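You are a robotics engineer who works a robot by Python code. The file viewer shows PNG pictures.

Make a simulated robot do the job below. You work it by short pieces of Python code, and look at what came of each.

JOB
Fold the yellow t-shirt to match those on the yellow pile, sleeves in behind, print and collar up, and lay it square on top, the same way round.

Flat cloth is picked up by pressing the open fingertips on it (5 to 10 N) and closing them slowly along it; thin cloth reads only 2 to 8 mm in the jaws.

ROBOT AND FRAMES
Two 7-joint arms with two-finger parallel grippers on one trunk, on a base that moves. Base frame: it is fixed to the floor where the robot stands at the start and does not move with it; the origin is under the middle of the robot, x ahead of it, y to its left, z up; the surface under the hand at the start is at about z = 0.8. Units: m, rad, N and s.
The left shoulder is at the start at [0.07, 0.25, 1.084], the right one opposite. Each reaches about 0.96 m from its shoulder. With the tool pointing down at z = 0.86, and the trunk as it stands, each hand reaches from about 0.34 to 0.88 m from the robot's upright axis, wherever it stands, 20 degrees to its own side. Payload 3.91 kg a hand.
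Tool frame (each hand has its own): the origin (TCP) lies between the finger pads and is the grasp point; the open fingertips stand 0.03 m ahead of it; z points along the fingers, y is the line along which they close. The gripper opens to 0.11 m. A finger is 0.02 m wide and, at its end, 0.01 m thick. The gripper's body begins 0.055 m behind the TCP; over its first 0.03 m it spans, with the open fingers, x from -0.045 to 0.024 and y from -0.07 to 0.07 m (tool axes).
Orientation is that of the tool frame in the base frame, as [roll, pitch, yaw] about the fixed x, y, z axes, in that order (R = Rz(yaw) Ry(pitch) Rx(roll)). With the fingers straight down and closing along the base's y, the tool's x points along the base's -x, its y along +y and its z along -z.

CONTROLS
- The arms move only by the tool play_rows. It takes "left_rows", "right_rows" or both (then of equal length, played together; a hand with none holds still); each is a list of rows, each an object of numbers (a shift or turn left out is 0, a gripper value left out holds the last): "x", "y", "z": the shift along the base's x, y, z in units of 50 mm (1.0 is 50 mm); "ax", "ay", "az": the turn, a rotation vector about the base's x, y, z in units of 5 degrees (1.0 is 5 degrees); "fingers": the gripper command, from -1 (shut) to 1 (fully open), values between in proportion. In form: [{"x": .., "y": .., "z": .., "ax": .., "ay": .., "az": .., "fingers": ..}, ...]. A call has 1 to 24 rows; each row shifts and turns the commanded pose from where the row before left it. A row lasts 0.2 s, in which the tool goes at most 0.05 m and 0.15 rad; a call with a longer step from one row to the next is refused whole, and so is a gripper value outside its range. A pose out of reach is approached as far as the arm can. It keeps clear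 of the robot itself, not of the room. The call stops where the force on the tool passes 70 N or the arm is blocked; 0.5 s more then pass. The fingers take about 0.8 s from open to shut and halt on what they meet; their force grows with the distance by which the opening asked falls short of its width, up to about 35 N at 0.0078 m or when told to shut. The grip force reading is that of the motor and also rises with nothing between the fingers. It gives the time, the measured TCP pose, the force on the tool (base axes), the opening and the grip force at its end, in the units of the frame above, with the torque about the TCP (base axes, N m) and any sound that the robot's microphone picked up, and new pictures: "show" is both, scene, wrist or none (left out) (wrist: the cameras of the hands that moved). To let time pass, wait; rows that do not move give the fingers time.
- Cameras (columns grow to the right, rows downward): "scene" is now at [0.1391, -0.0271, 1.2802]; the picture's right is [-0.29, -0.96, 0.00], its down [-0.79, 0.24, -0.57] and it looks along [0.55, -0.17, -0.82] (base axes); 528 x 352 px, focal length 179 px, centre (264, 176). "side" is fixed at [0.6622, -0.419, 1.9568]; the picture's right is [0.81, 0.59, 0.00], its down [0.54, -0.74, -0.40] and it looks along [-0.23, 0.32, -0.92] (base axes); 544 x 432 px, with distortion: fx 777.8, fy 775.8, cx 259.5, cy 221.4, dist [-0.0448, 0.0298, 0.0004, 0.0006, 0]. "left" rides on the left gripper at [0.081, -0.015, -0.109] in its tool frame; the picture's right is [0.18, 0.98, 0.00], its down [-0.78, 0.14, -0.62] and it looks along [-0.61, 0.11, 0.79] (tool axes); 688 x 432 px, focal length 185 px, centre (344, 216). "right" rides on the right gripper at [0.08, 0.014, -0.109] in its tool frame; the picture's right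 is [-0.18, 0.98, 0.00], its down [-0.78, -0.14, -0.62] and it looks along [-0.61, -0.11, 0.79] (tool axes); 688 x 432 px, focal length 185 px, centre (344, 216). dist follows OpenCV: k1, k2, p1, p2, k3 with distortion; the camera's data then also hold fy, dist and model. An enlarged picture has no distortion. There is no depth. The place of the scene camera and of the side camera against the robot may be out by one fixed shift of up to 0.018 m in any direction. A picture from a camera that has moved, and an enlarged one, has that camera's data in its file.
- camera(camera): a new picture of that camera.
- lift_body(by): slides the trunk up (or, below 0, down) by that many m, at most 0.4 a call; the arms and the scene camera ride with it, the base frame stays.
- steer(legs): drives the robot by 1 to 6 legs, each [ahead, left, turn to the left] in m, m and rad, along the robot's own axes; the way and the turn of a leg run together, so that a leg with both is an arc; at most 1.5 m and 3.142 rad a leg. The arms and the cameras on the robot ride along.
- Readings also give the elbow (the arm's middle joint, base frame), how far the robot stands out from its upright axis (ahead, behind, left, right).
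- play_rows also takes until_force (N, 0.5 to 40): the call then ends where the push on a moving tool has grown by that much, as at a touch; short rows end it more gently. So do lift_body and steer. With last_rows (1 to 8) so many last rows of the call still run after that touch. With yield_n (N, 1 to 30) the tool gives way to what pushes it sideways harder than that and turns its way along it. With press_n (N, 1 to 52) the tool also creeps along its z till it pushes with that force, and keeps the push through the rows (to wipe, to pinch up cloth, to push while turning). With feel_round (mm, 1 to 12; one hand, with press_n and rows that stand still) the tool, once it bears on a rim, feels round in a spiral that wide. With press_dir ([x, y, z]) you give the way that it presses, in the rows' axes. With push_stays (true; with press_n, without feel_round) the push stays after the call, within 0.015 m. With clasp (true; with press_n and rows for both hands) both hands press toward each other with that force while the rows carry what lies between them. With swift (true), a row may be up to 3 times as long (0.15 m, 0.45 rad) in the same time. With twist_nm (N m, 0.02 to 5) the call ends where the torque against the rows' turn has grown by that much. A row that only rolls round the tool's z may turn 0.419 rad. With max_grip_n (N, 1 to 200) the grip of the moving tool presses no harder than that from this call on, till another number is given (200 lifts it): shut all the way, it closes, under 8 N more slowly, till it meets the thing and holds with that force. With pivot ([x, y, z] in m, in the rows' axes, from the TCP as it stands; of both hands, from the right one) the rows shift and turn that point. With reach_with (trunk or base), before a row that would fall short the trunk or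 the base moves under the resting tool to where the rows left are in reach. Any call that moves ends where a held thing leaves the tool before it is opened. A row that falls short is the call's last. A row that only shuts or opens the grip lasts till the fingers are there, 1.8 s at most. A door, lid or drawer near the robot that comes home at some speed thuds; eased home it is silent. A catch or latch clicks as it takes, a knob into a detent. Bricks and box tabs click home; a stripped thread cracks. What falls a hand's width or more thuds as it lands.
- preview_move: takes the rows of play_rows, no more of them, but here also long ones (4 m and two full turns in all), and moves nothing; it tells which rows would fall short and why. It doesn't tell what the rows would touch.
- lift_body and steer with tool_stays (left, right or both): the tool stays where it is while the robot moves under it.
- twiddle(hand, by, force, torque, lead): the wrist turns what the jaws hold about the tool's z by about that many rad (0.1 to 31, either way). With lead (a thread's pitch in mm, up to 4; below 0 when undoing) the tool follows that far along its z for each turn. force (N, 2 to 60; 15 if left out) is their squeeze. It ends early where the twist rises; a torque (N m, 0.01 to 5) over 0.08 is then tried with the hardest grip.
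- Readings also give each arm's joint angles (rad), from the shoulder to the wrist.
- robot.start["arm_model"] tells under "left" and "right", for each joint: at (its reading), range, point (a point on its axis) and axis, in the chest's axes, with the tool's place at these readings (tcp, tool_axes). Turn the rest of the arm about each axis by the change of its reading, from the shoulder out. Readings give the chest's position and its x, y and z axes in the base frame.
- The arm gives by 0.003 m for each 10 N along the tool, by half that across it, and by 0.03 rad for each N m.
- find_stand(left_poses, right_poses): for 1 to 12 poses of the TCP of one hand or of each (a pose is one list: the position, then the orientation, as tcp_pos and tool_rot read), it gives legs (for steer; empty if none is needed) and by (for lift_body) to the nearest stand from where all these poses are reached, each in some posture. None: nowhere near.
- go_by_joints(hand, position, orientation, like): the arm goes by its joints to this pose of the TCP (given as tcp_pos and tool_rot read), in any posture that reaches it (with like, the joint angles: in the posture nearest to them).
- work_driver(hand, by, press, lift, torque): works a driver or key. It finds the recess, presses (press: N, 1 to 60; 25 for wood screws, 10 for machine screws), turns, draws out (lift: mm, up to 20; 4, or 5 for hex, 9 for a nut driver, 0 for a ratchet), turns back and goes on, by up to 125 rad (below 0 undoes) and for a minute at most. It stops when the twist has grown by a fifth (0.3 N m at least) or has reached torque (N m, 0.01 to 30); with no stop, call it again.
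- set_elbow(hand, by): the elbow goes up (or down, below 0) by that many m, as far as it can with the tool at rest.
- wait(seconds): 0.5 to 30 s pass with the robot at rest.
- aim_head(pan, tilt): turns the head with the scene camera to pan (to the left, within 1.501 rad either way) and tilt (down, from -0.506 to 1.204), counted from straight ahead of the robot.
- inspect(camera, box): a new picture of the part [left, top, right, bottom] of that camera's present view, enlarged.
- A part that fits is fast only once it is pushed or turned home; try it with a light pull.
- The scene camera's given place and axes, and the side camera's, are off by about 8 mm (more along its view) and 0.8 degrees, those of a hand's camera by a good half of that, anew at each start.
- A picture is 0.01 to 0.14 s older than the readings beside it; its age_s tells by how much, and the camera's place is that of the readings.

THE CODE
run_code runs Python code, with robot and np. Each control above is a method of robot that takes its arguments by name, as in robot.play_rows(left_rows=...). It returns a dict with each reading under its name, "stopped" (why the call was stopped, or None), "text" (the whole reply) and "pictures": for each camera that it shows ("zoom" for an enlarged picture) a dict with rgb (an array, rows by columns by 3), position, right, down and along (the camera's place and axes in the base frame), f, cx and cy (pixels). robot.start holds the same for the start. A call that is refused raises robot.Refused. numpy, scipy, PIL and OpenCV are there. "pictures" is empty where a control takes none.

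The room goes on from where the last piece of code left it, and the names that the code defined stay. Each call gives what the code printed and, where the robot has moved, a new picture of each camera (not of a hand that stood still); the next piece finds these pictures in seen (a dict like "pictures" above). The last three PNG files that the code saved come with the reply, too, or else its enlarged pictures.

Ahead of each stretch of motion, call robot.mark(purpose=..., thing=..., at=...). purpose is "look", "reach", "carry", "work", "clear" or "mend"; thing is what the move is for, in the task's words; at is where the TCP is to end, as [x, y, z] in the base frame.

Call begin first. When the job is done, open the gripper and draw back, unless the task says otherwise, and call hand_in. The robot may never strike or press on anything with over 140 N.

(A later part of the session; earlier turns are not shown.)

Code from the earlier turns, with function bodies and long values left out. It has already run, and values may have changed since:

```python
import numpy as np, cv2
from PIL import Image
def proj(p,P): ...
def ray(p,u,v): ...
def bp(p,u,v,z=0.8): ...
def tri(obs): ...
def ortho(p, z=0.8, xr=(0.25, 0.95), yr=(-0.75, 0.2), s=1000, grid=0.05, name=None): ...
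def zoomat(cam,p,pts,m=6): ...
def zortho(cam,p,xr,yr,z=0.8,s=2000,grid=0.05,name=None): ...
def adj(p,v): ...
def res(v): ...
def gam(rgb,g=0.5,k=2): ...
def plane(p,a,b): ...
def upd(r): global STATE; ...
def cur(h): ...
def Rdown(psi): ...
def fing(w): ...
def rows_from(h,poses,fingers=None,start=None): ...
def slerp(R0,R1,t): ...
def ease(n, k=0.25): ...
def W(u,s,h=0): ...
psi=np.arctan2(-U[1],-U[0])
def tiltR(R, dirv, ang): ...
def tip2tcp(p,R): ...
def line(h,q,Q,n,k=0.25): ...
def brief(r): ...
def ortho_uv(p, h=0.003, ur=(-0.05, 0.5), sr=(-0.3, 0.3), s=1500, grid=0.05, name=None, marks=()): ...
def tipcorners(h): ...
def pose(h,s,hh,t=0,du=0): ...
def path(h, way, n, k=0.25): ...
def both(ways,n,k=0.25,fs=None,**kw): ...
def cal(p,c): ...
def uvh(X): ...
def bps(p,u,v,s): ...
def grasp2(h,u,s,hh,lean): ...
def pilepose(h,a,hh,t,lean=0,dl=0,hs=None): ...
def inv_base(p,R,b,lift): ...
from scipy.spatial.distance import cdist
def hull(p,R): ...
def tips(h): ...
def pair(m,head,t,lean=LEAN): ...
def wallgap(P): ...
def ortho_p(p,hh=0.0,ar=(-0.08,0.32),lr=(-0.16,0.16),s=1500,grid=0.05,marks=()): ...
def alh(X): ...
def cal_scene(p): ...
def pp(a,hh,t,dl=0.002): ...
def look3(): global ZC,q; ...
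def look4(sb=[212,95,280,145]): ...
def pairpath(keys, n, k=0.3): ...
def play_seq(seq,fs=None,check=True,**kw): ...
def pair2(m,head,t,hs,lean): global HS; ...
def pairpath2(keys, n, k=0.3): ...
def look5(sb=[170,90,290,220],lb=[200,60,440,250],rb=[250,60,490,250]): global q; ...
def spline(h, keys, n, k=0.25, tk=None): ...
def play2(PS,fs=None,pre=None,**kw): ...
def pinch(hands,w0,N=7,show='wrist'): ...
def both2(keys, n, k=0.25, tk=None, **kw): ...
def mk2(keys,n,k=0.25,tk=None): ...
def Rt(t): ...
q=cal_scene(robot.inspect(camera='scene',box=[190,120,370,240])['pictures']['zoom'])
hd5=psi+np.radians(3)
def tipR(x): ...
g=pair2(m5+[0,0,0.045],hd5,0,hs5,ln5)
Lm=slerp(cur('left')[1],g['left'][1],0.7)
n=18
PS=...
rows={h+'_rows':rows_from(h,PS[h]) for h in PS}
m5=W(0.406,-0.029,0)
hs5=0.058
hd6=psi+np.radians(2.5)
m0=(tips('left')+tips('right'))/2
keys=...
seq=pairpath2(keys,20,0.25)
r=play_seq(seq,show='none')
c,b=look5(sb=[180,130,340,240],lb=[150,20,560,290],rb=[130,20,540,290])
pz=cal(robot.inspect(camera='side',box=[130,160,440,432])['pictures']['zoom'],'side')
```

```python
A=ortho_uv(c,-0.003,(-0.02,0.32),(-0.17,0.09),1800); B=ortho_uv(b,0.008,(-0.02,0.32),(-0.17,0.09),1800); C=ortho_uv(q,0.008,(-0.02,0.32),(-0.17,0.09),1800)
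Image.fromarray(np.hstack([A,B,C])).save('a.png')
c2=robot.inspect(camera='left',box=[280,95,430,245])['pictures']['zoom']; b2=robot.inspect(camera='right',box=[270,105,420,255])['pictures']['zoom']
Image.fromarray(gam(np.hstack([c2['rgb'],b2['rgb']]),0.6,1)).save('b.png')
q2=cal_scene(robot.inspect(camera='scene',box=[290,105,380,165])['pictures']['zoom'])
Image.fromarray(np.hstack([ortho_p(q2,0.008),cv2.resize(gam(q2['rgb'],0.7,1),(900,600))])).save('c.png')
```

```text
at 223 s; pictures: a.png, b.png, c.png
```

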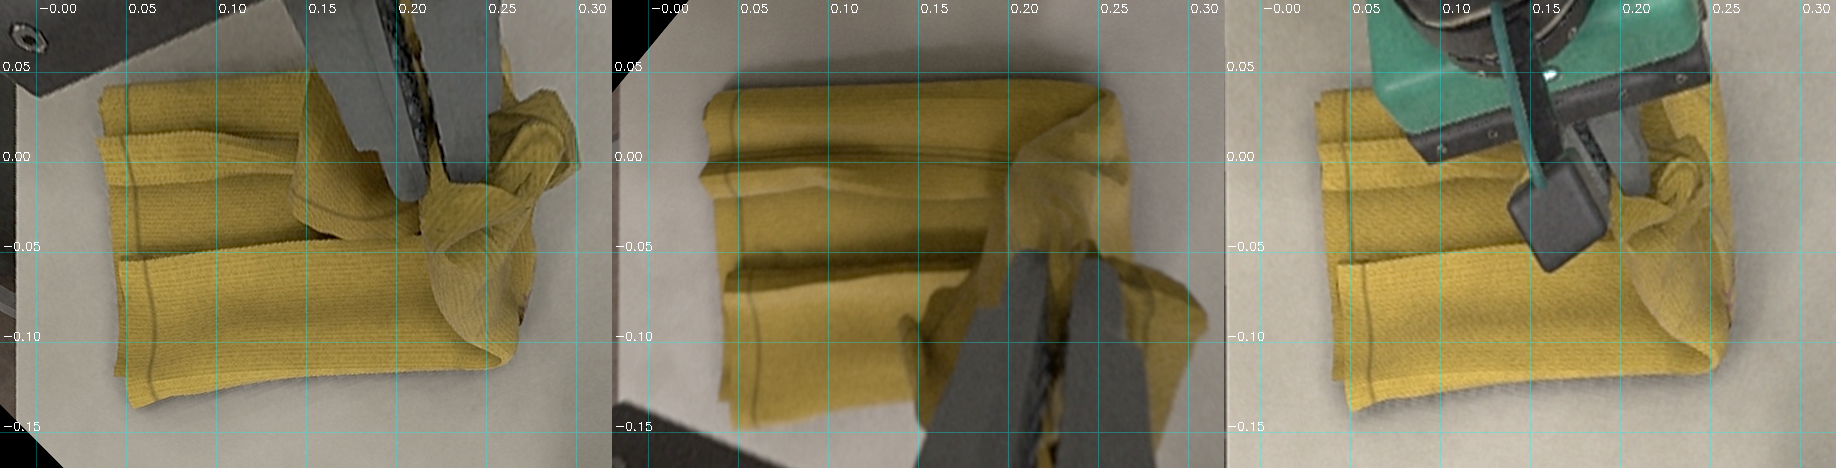

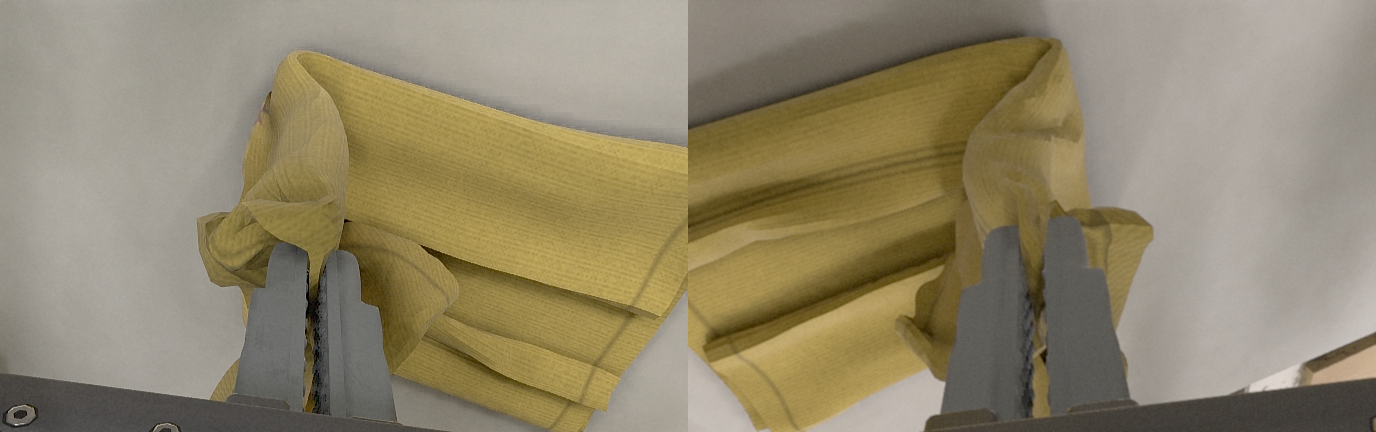

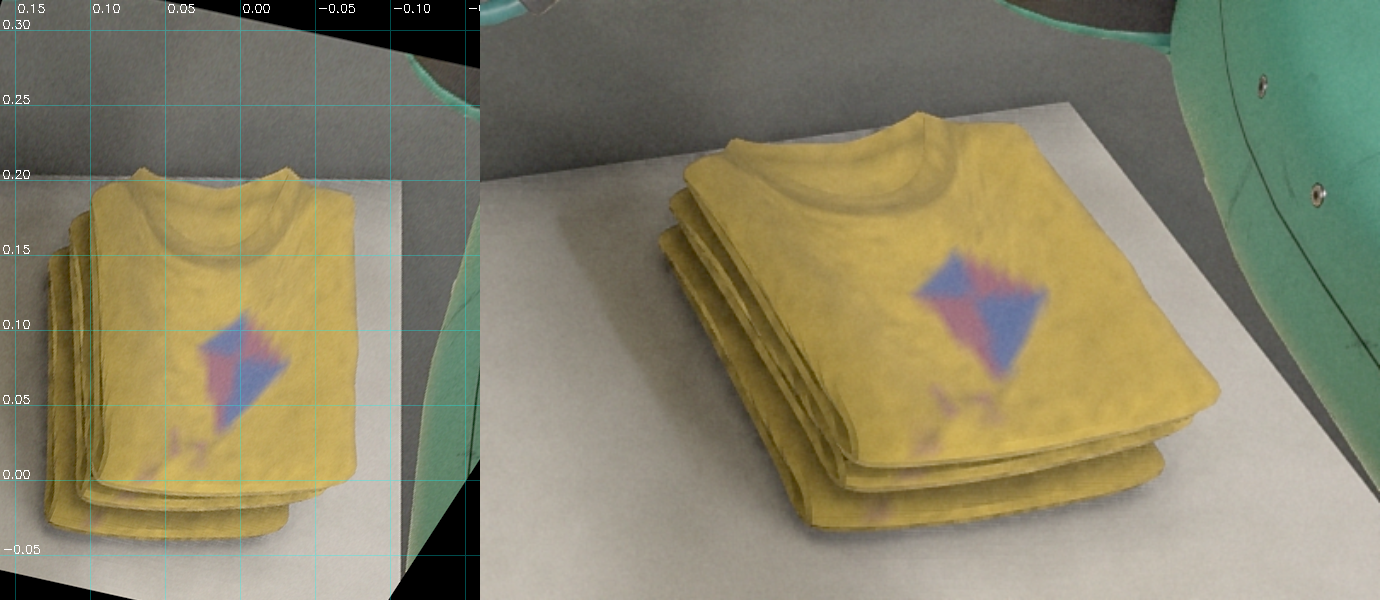

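```python
m0=(tips('left')+tips('right'))/2
keys=[(m0,hd6,-20,0.0575,5),(W(0.14,-0.038,0.098),hd6,-30,0.058,5),(W(0.102,-0.040,0.056),hd6,-38,0.0585,5),(W(0.088,-0.040,0.030),hd6,-40,0.059,5)]
seq=pairpath2(keys,11,0.3)
print(min(cdist(hull(*s['left']),hull(*s['right'])).min() for s in seq), min(hull(*s[h])[:,2].min() for s in seq for h in s))
r=play_seq(seq,show='none')
for h in ('left','right'): print(h,uvh(tips(h)))
c,b=look5(sb=[180,130,340,240],lb=[100,20,560,310],rb=[130,20,590,310])
pz=cal(robot.inspect(camera='side',box=[200,160,440,400])['pictures']['zoom'],'side')
A=ortho_uv(c,-0.003,(-0.02,0.32),(-0.17,0.09),1800); B=ortho_uv(b,0.008,(-0.02,0.32),(-0.17,0.09),1800); C=ortho_uv(q,0.012,(-0.02,0.32),(-0.17,0.09),1800)
Image.fromarray(np.hstack([A,B,C])).save('a.png')
```

```text
0.03114225799105285 0.8356138690536455
stopped None t 226.5
left [0.4459, 0.0536, 0.8532] [-2.438, 0.064, -3.134] F [0.5, -1.2, -0.4] w 0.0042 32.2 q [0.735, 0.771, -1.232, 2.075, 1.164, -0.925, 1.105] elb [0.2821, 0.5138, 1.0031]
right [0.5691, 0.0476, 0.853] [2.438, 0.061, -0.103] F [-2.4, -1.1, -1.5] w 0.0049 33.3 q [1.428, -0.239, -2.047, 0.981, -1.559, 1.82, 1.312] elb [0.4519, -0.1401, 1.157]
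chest [0.0083, 0.0017, 1.2206] [0.0041, -0.0009, -0.001]
left [ 0.09060014 -0.09937277  0.03037115]
right [0.08571997 0.01887399 0.03016686]
at 227 s; pictures: scene, right, left, side, b.png, c.png, a.png
```

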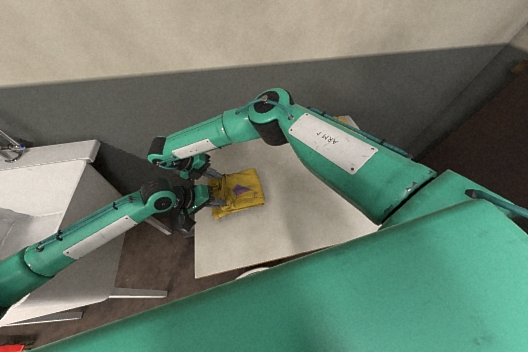

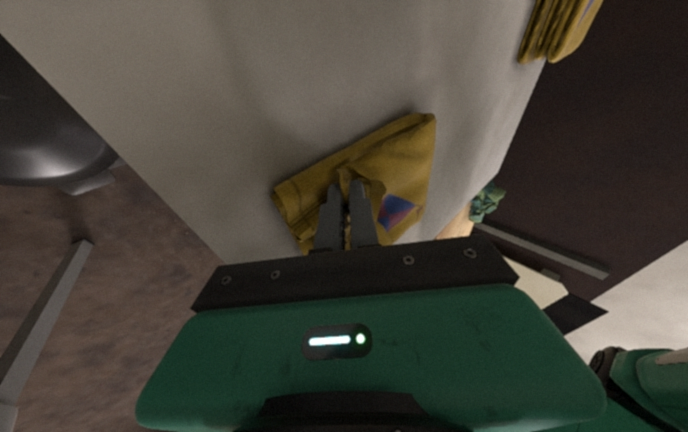

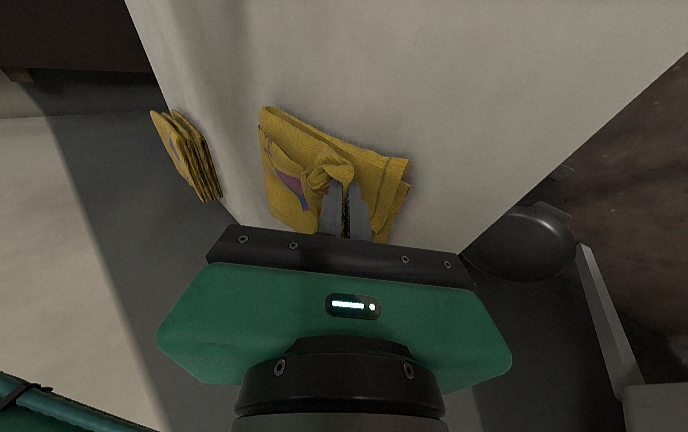

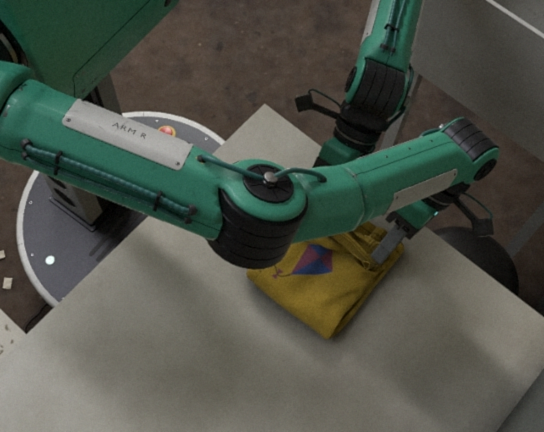

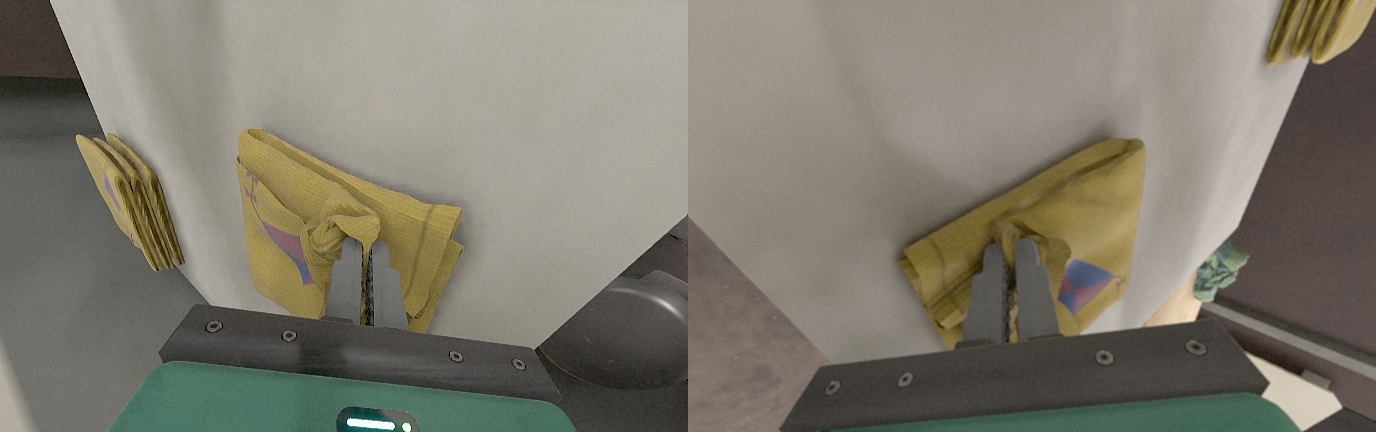

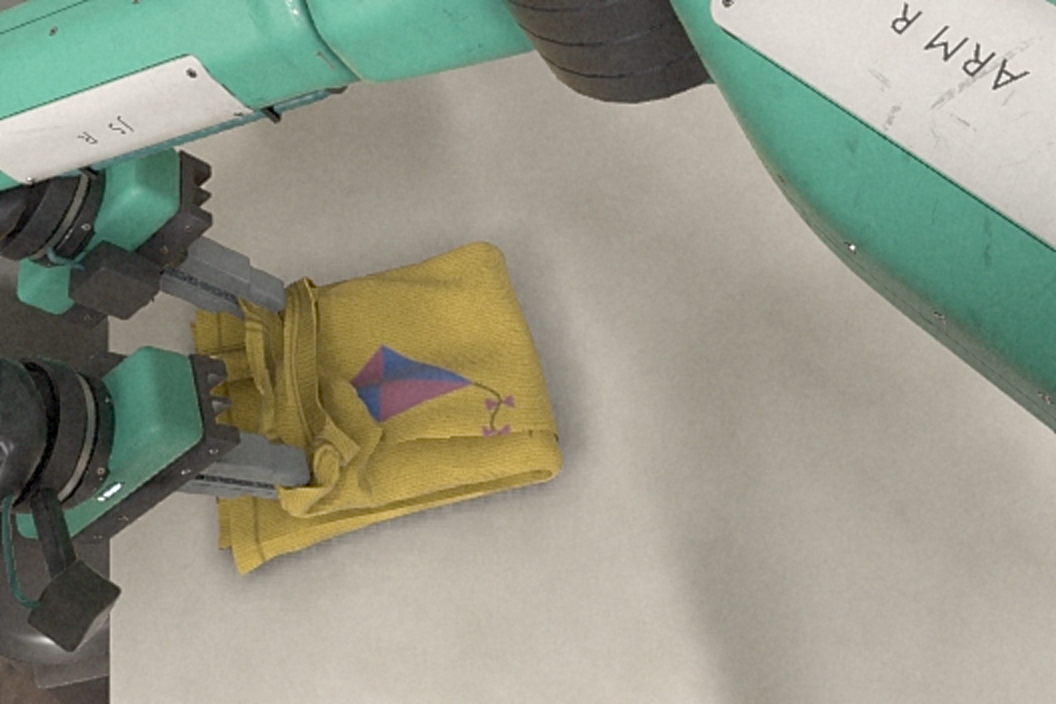

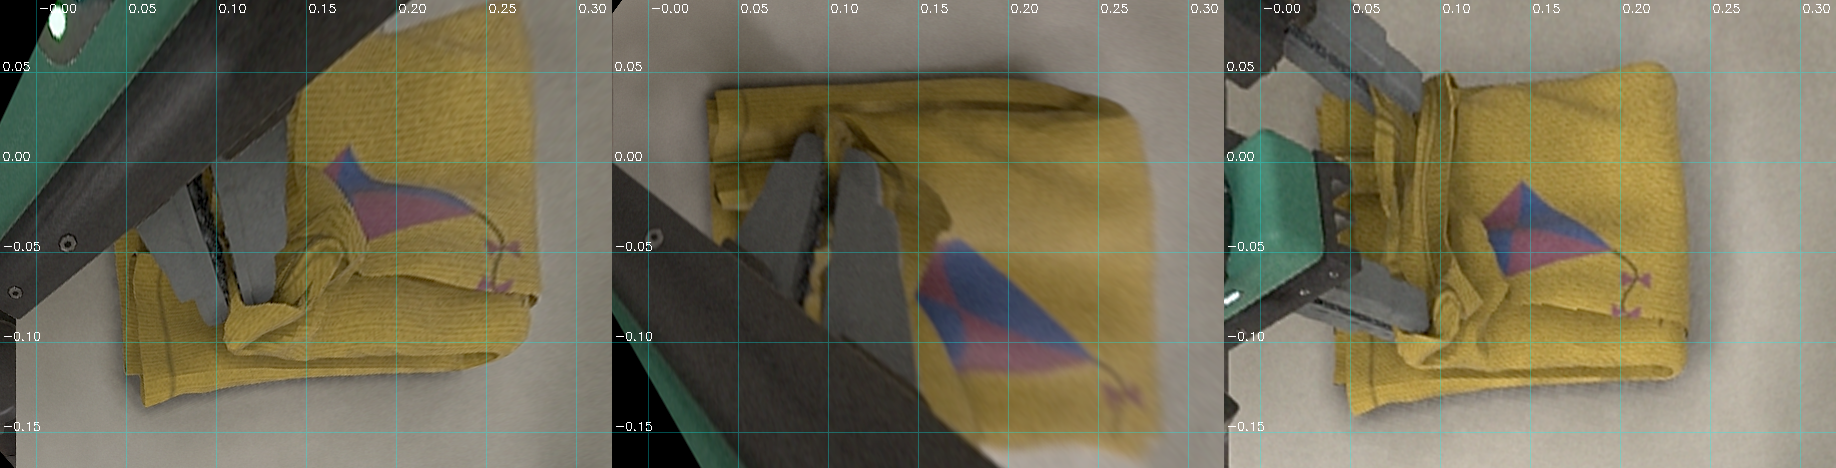

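```python
pz=cal(robot.inspect(camera='side',box=[240,205,420,349])['pictures']['zoom'],'side')
Image.fromarray(np.hstack([cv2.resize(gam(pz['rgb'],0.65,1),(816,648)),cv2.resize(ortho_uv(pz,0.02,(-0.02,0.32),(-0.17,0.09),2400),(847,648))])).save('a.png')
q=cal_scene(robot.inspect(camera='scene',box=[195,162,285,222])['pictures']['zoom'])
Image.fromarray(gam(q['rgb'],0.9,2)).save('b.png')
c2=robot.inspect(camera='left',box=[240,95,430,245])['pictures']['zoom']; b2=robot.inspect(camera='right',box=[260,105,450,255])['pictures']['zoom']
Image.fromarray(gam(np.hstack([c2['rgb'],b2['rgb']]),0.7,1)).save('c.png')
```

```text
at 227 s; pictures: a.png, b.png, c.png
```

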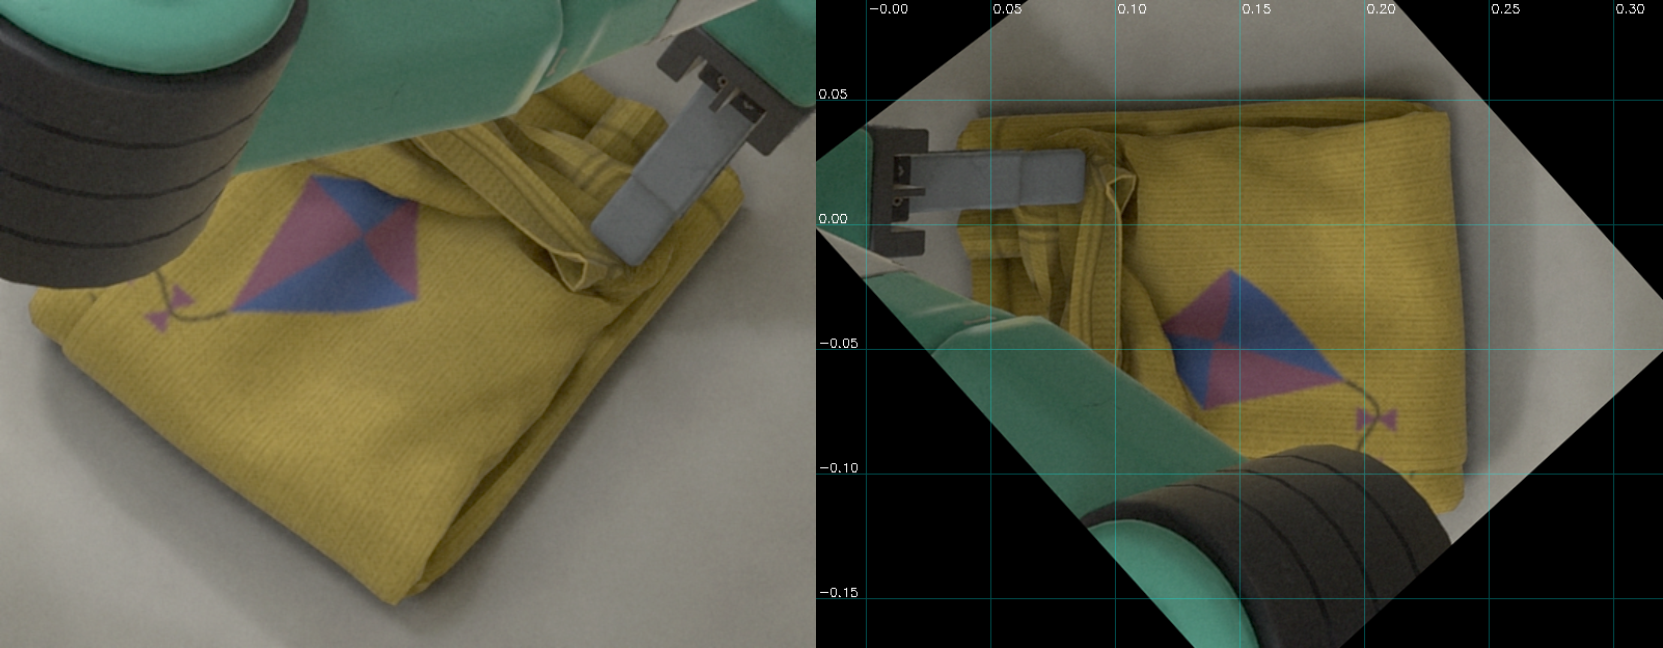

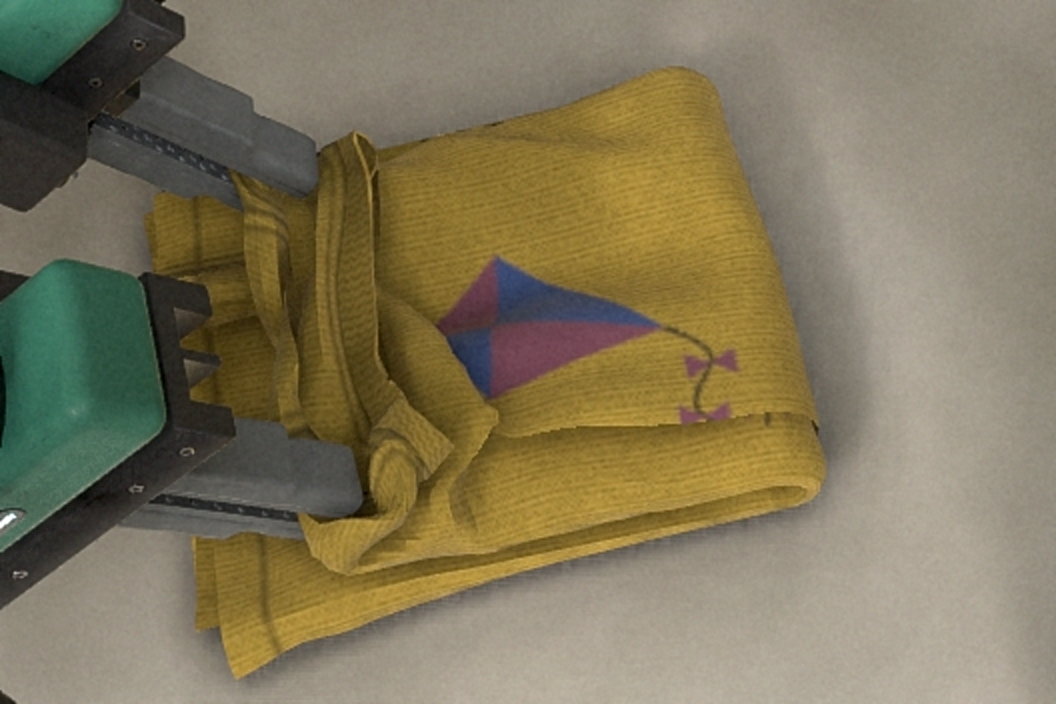

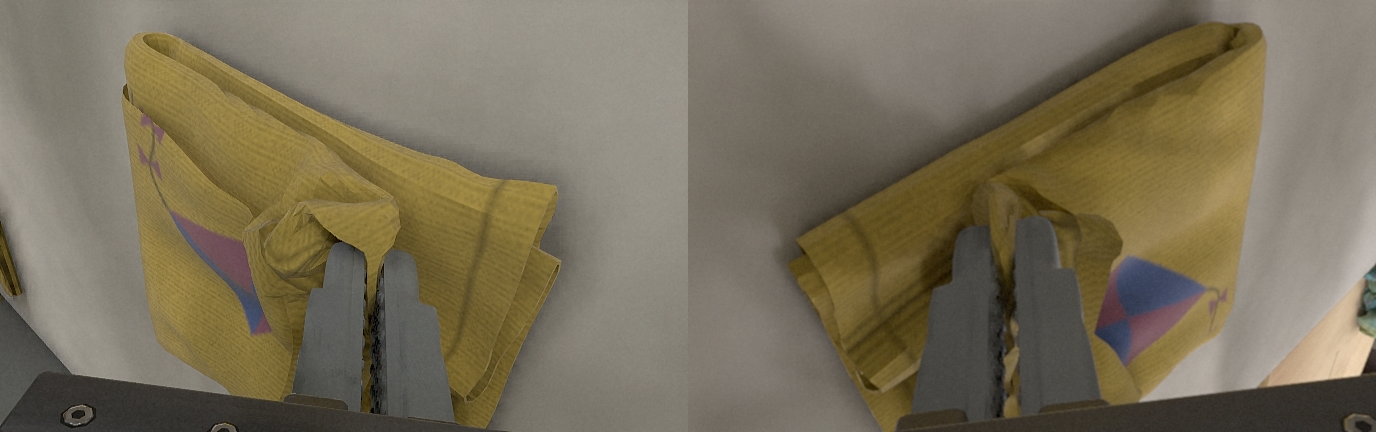

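```python
robot.mark(purpose='clear',thing='shoulders of the yellow t-shirt',at=[float(x) for x in W(0.035,-0.04,0.095)])
m0=(tips('left')+tips('right'))/2
s0=[pair2(m0+[0,0,d],hd6,-40,0.059,5) for d in (0.001,0.003,0.005,0.005)]
keys=[(m0+[0,0,0.005],hd6,-40,0.059,5),(W(0.062,-0.040,0.046),hd6,-40,0.059,5),(W(0.043,-0.040,0.07),hd6,-30,0.059,5)]
seq=s0+pairpath2(keys,8,0.3)
fs=[fing(0.014),fing(0.022),fing(0.026),fing(0.026)]+[fing(0.026)]*8
r=play_seq(seq,fs,show='none')
def views(sb=[195,162,285,222]):
    global pz,q,c2,b2
    pz=cal(robot.inspect(camera='side',box=[240,190,420,349])['pictures']['zoom'],'side')
    q=cal_scene(robot.inspect(camera='scene',box=sb)['pictures']['zoom'])
    Image.fromarray(np.hstack([ortho_uv(q,0.02,(-0.02,0.30),(-0.17,0.09),2400),ortho_uv(pz,0.02,(-0.02,0.30),(-0.17,0.09),2400)])).save('a.png')
    Image.fromarray(gam(q['rgb'],0.9,2)).save('b.png')
    c2=robot.inspect(camera='left',box=[240,75,450,245])['pictures']['zoom']; b2=robot.inspect(camera='right',box=[240,85,450,255])['pictures']['zoom']
    Image.fromarray(gam(np.hstack([c2['rgb'],b2['rgb']]),0.7,1)).save('c.png')
views()
```

```text
stopped None t 229.7
left [0.4498, 0.0933, 0.8958] [-2.616, 0.078, -3.142] F [-0.2, -0.5, -0.3] w 0.0255 0.0 q [0.864, 0.831, -1.232, 2.168, 1.178, -1.131, 1.201] elb [0.296, 0.5311, 1.0411]
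right [0.5739, 0.0887, 0.896] [2.613, 0.079, -0.089] F [-1.0, -0.7, -1.5] w 0.0262 0.0 q [1.489, -0.23, -1.936, 1.012, -1.517, 1.765, 1.307] elb [0.456, -0.1421, 1.1819]
chest [0.0084, 0.0018, 1.2204] [0.0041, -0.0009, -0.001]
at 230 s; pictures: scene, right, left, side, a.png, b.png, c.png
```

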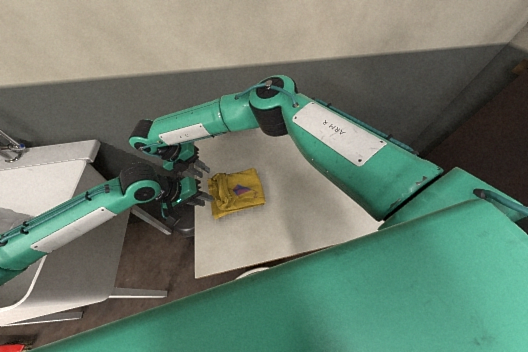

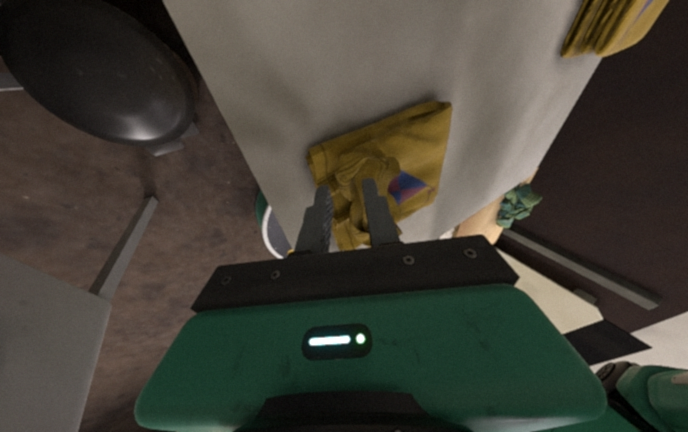

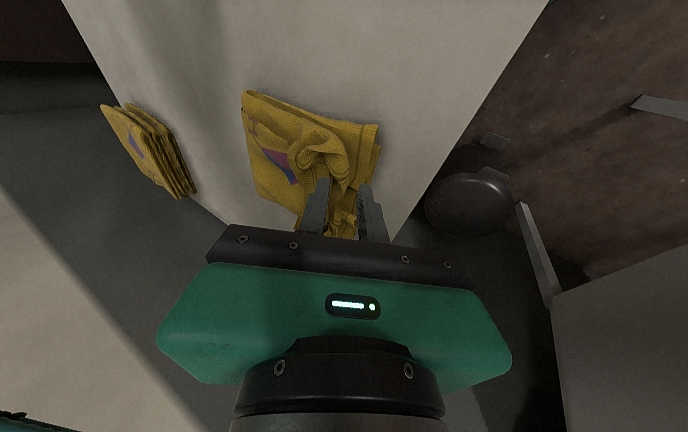

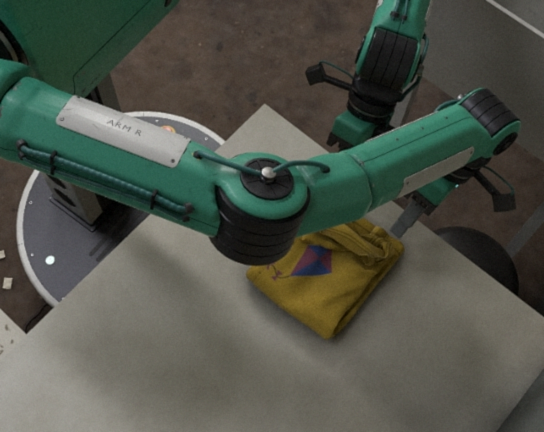

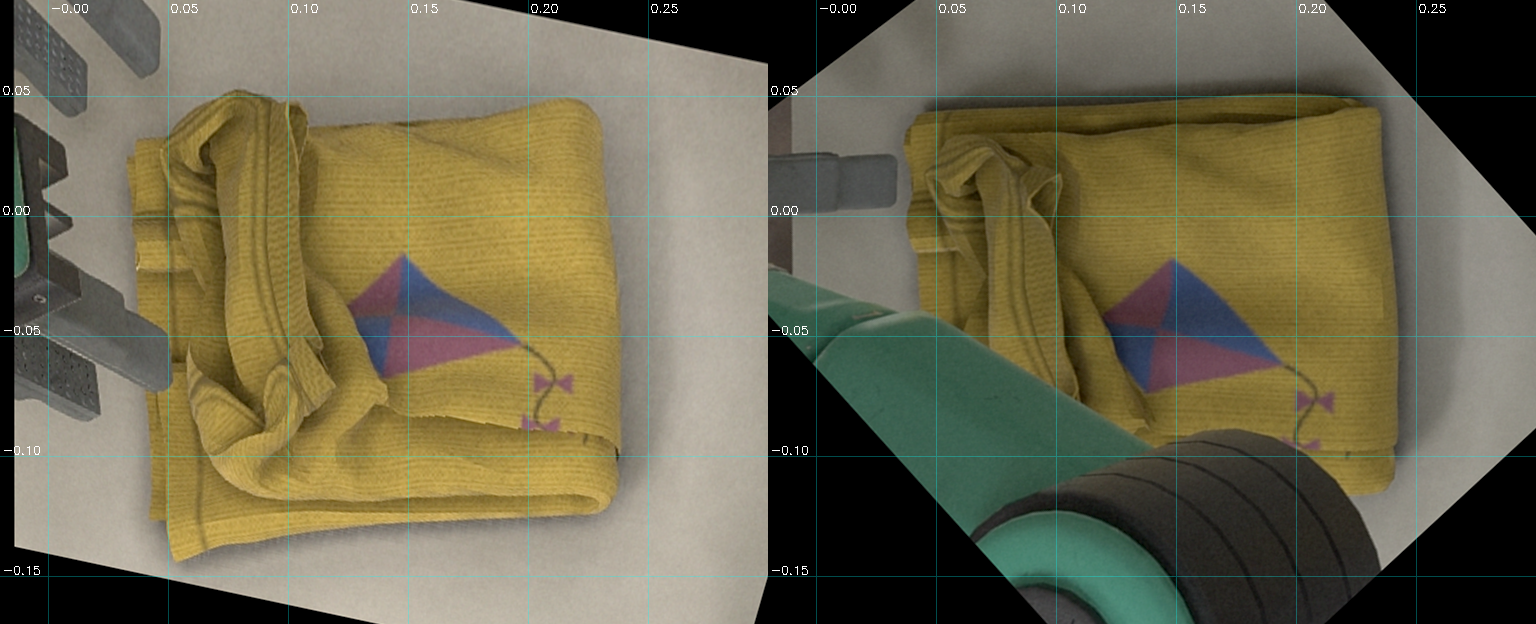

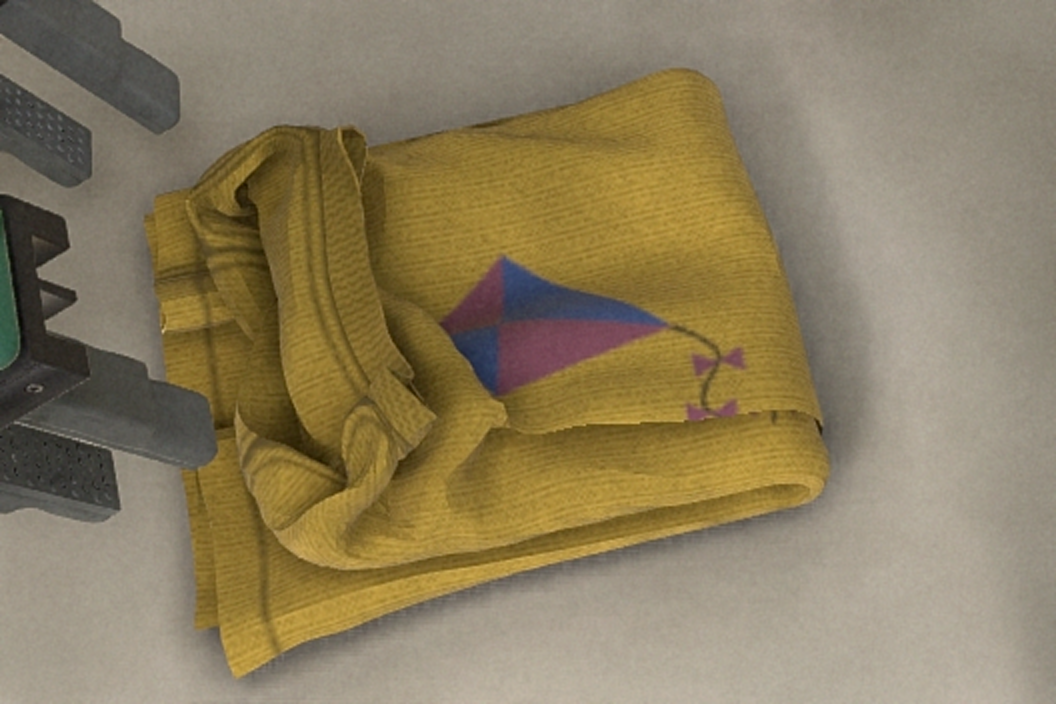

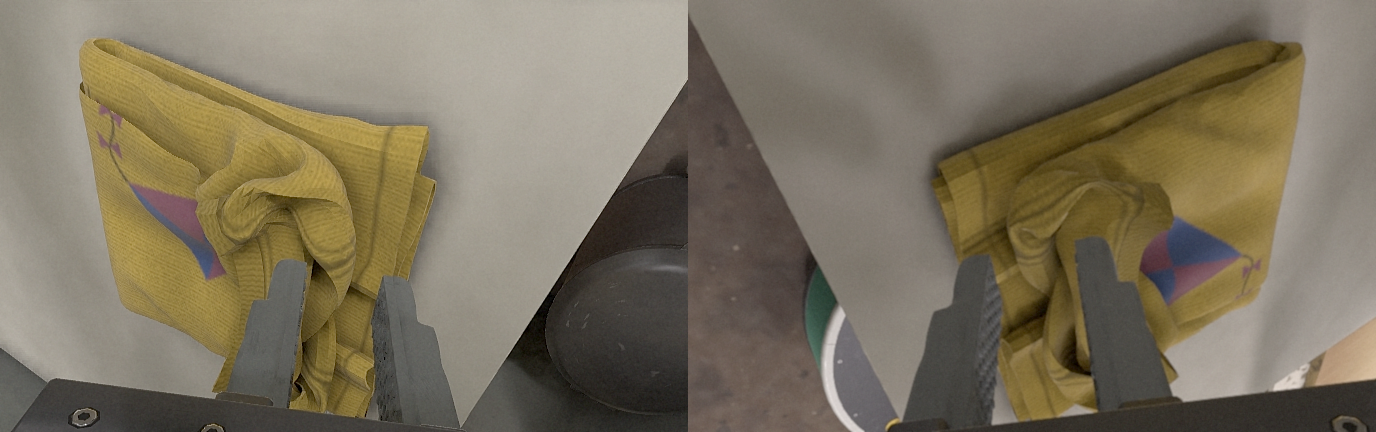

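```python
robot.mark(purpose='work',thing='curled collar of the yellow t-shirt: stroke it flat',at=[float(x) for x in W(0.03,-0.037,0.06)])
m0=(tips('left')+tips('right'))/2
keys=[(m0,hd6,-30,0.059,5),(W(0.085,-0.037,0.085),hd6,-8,0.055,8),(W(0.14,-0.035,0.07),hd6,16,0.051,10),(W(0.158,-0.035,0.042),hd6,25,0.050,10),(W(0.147,-0.035,0.030),hd6,25,0.050,10)]
seqA=pairpath2(keys,13,0.25)
keys=[keys[-1],(W(0.115,-0.035,0.030),hd6,25,0.050,10),(W(0.085,-0.036,0.033),hd6,22,0.050,10)]
seqB=pairpath2(keys,8,0.2)
seq=seqA+seqB
print(min(cdist(hull(*s['left']),hull(*s['right'])).min() for s in seq), min(hull(*s[h])[:,2].min() for s in seq for h in s))
fs=[fing(0.004)]*len(seq)
r=play_seq(seq,fs,show='none')
if r: views()
```

```text
0.032775896678826605 0.8654584084419185
stopped None t 235.0
left [0.456, 0.0258, 0.8603] [2.751, 0.157, 3.028] F [-0.1, 0.5, -0.3] w 0.004 0.1 q [1.4, 0.197, -1.902, 1.885, 1.168, -1.688, 1.691] elb [0.4641, 0.307, 1.1459]
right [0.5649, 0.0205, 0.8604] [-2.749, 0.164, 0.021] F [0.9, 0.9, 0.5] w 0.0044 0.1 q [1.286, 0.374, -1.653, 1.525, -1.501, 1.091, 1.084] elb [0.436, -0.3789, 1.112]
chest [0.0087, -0.0002, 1.2198] [0.0041, -0.0009, -0.001]
at 235 s; pictures: scene, right, left, side, a.png, b.png, c.png
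```

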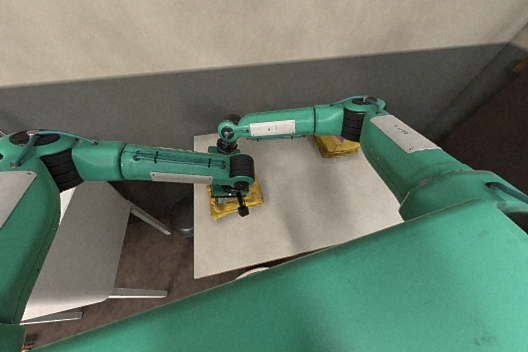

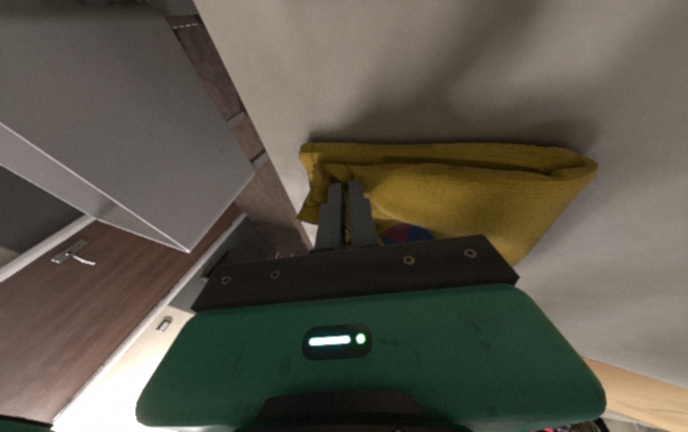

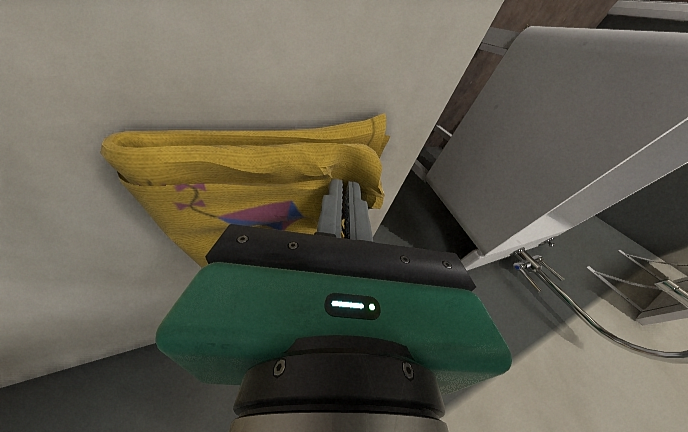

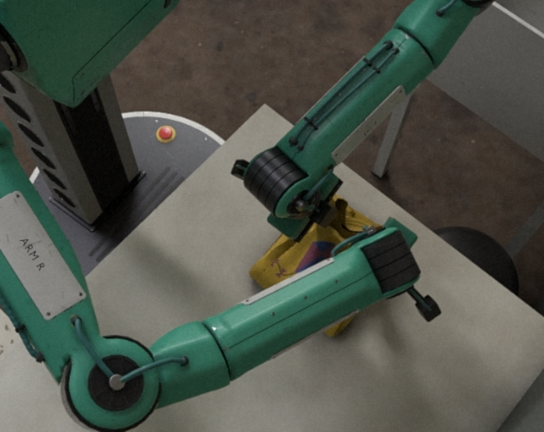

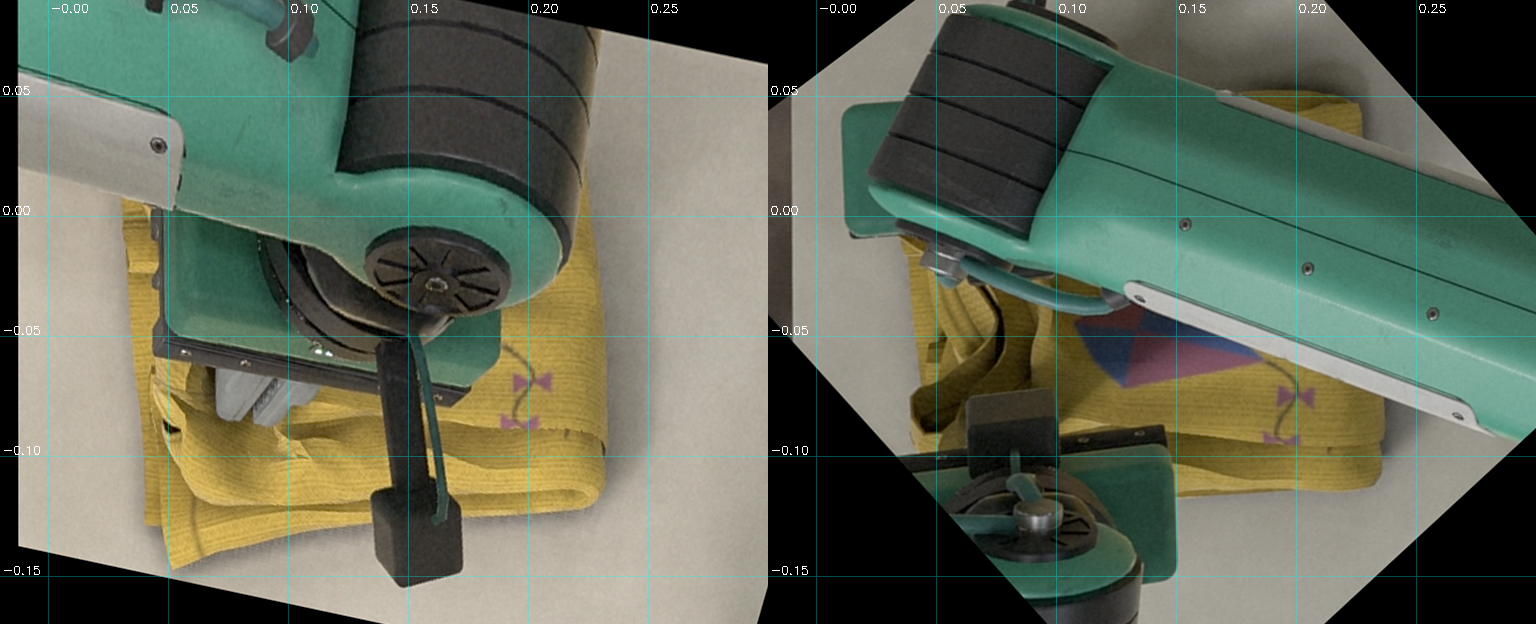

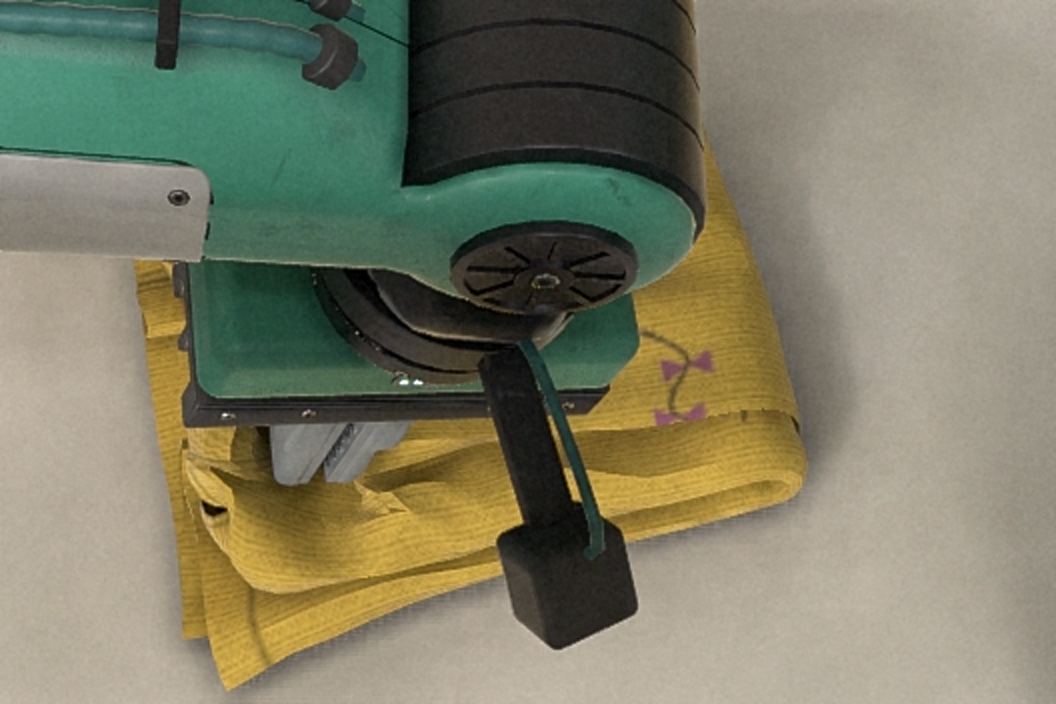

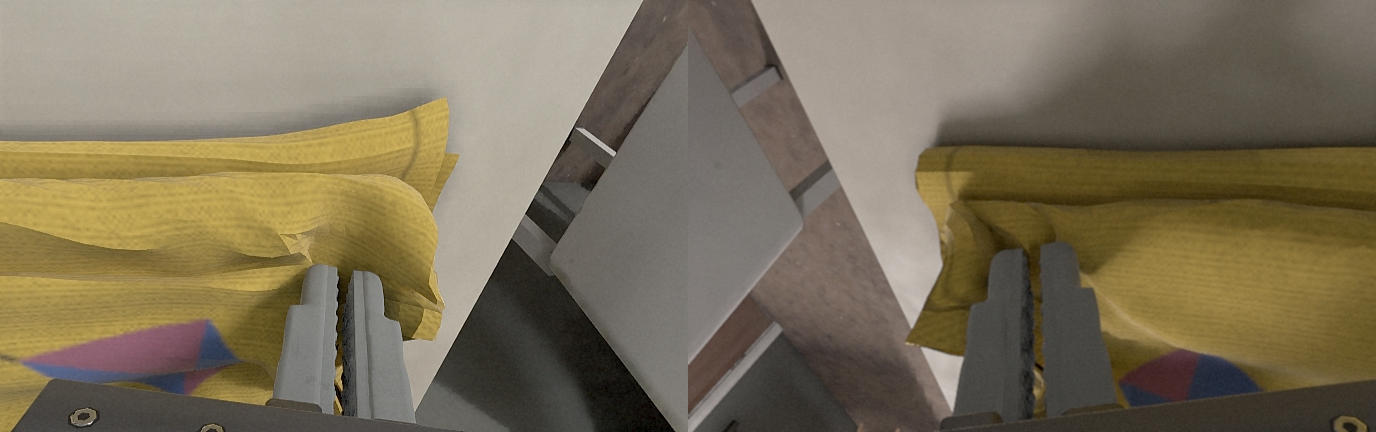

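```python
m0=(tips('left')+tips('right'))/2
keys=[(m0,hd6,22,0.050,10),(W(0.055,-0.037,0.037),hd6,12,0.050,10),(W(0.025,-0.038,0.034),hd6,0,0.051,9),(W(0.003,-0.039,0.04),hd6,-10,0.053,8),(W(0.003,-0.04,0.075),hd6,-15,0.058,5)]
seq=pairpath2(keys,14,0.2)
print(min(cdist(hull(*s['left']),hull(*s['right'])).min() for s in seq), min(hull(*s[h])[:,2].min() for s in seq for h in s))
r=play_seq(seq,[fing(0.004)]*11+[fing(0.02),fing(0.035),fing(0.046)],show='none')
if r: views()
```

```text
0.03134983959673513 0.8776075423686209
stopped None t 239.1
left [0.4543, 0.1265, 0.9032] [-2.876, 0.091, 3.115] F [-0.1, -0.3, 0.0] w 0.0454 0.1 q [1.377, 0.827, -1.754, 2.185, 1.227, -1.108, 1.379] elb [0.355, 0.53, 1.162]
right [0.5757, 0.1205, 0.9034] [2.88, 0.082, -0.071] F [-0.5, -0.2, -1.2] w 0.0454 0.1 q [1.485, -0.162, -1.829, 1.101, -1.522, 1.585, 1.323] elb [0.4631, -0.169, 1.1819]
chest [0.0088, 0.0019, 1.2205] [0.0041, -0.0009, -0.001]
at 239 s; pictures: scene, right, left, side, a.png, b.png, c.png
```

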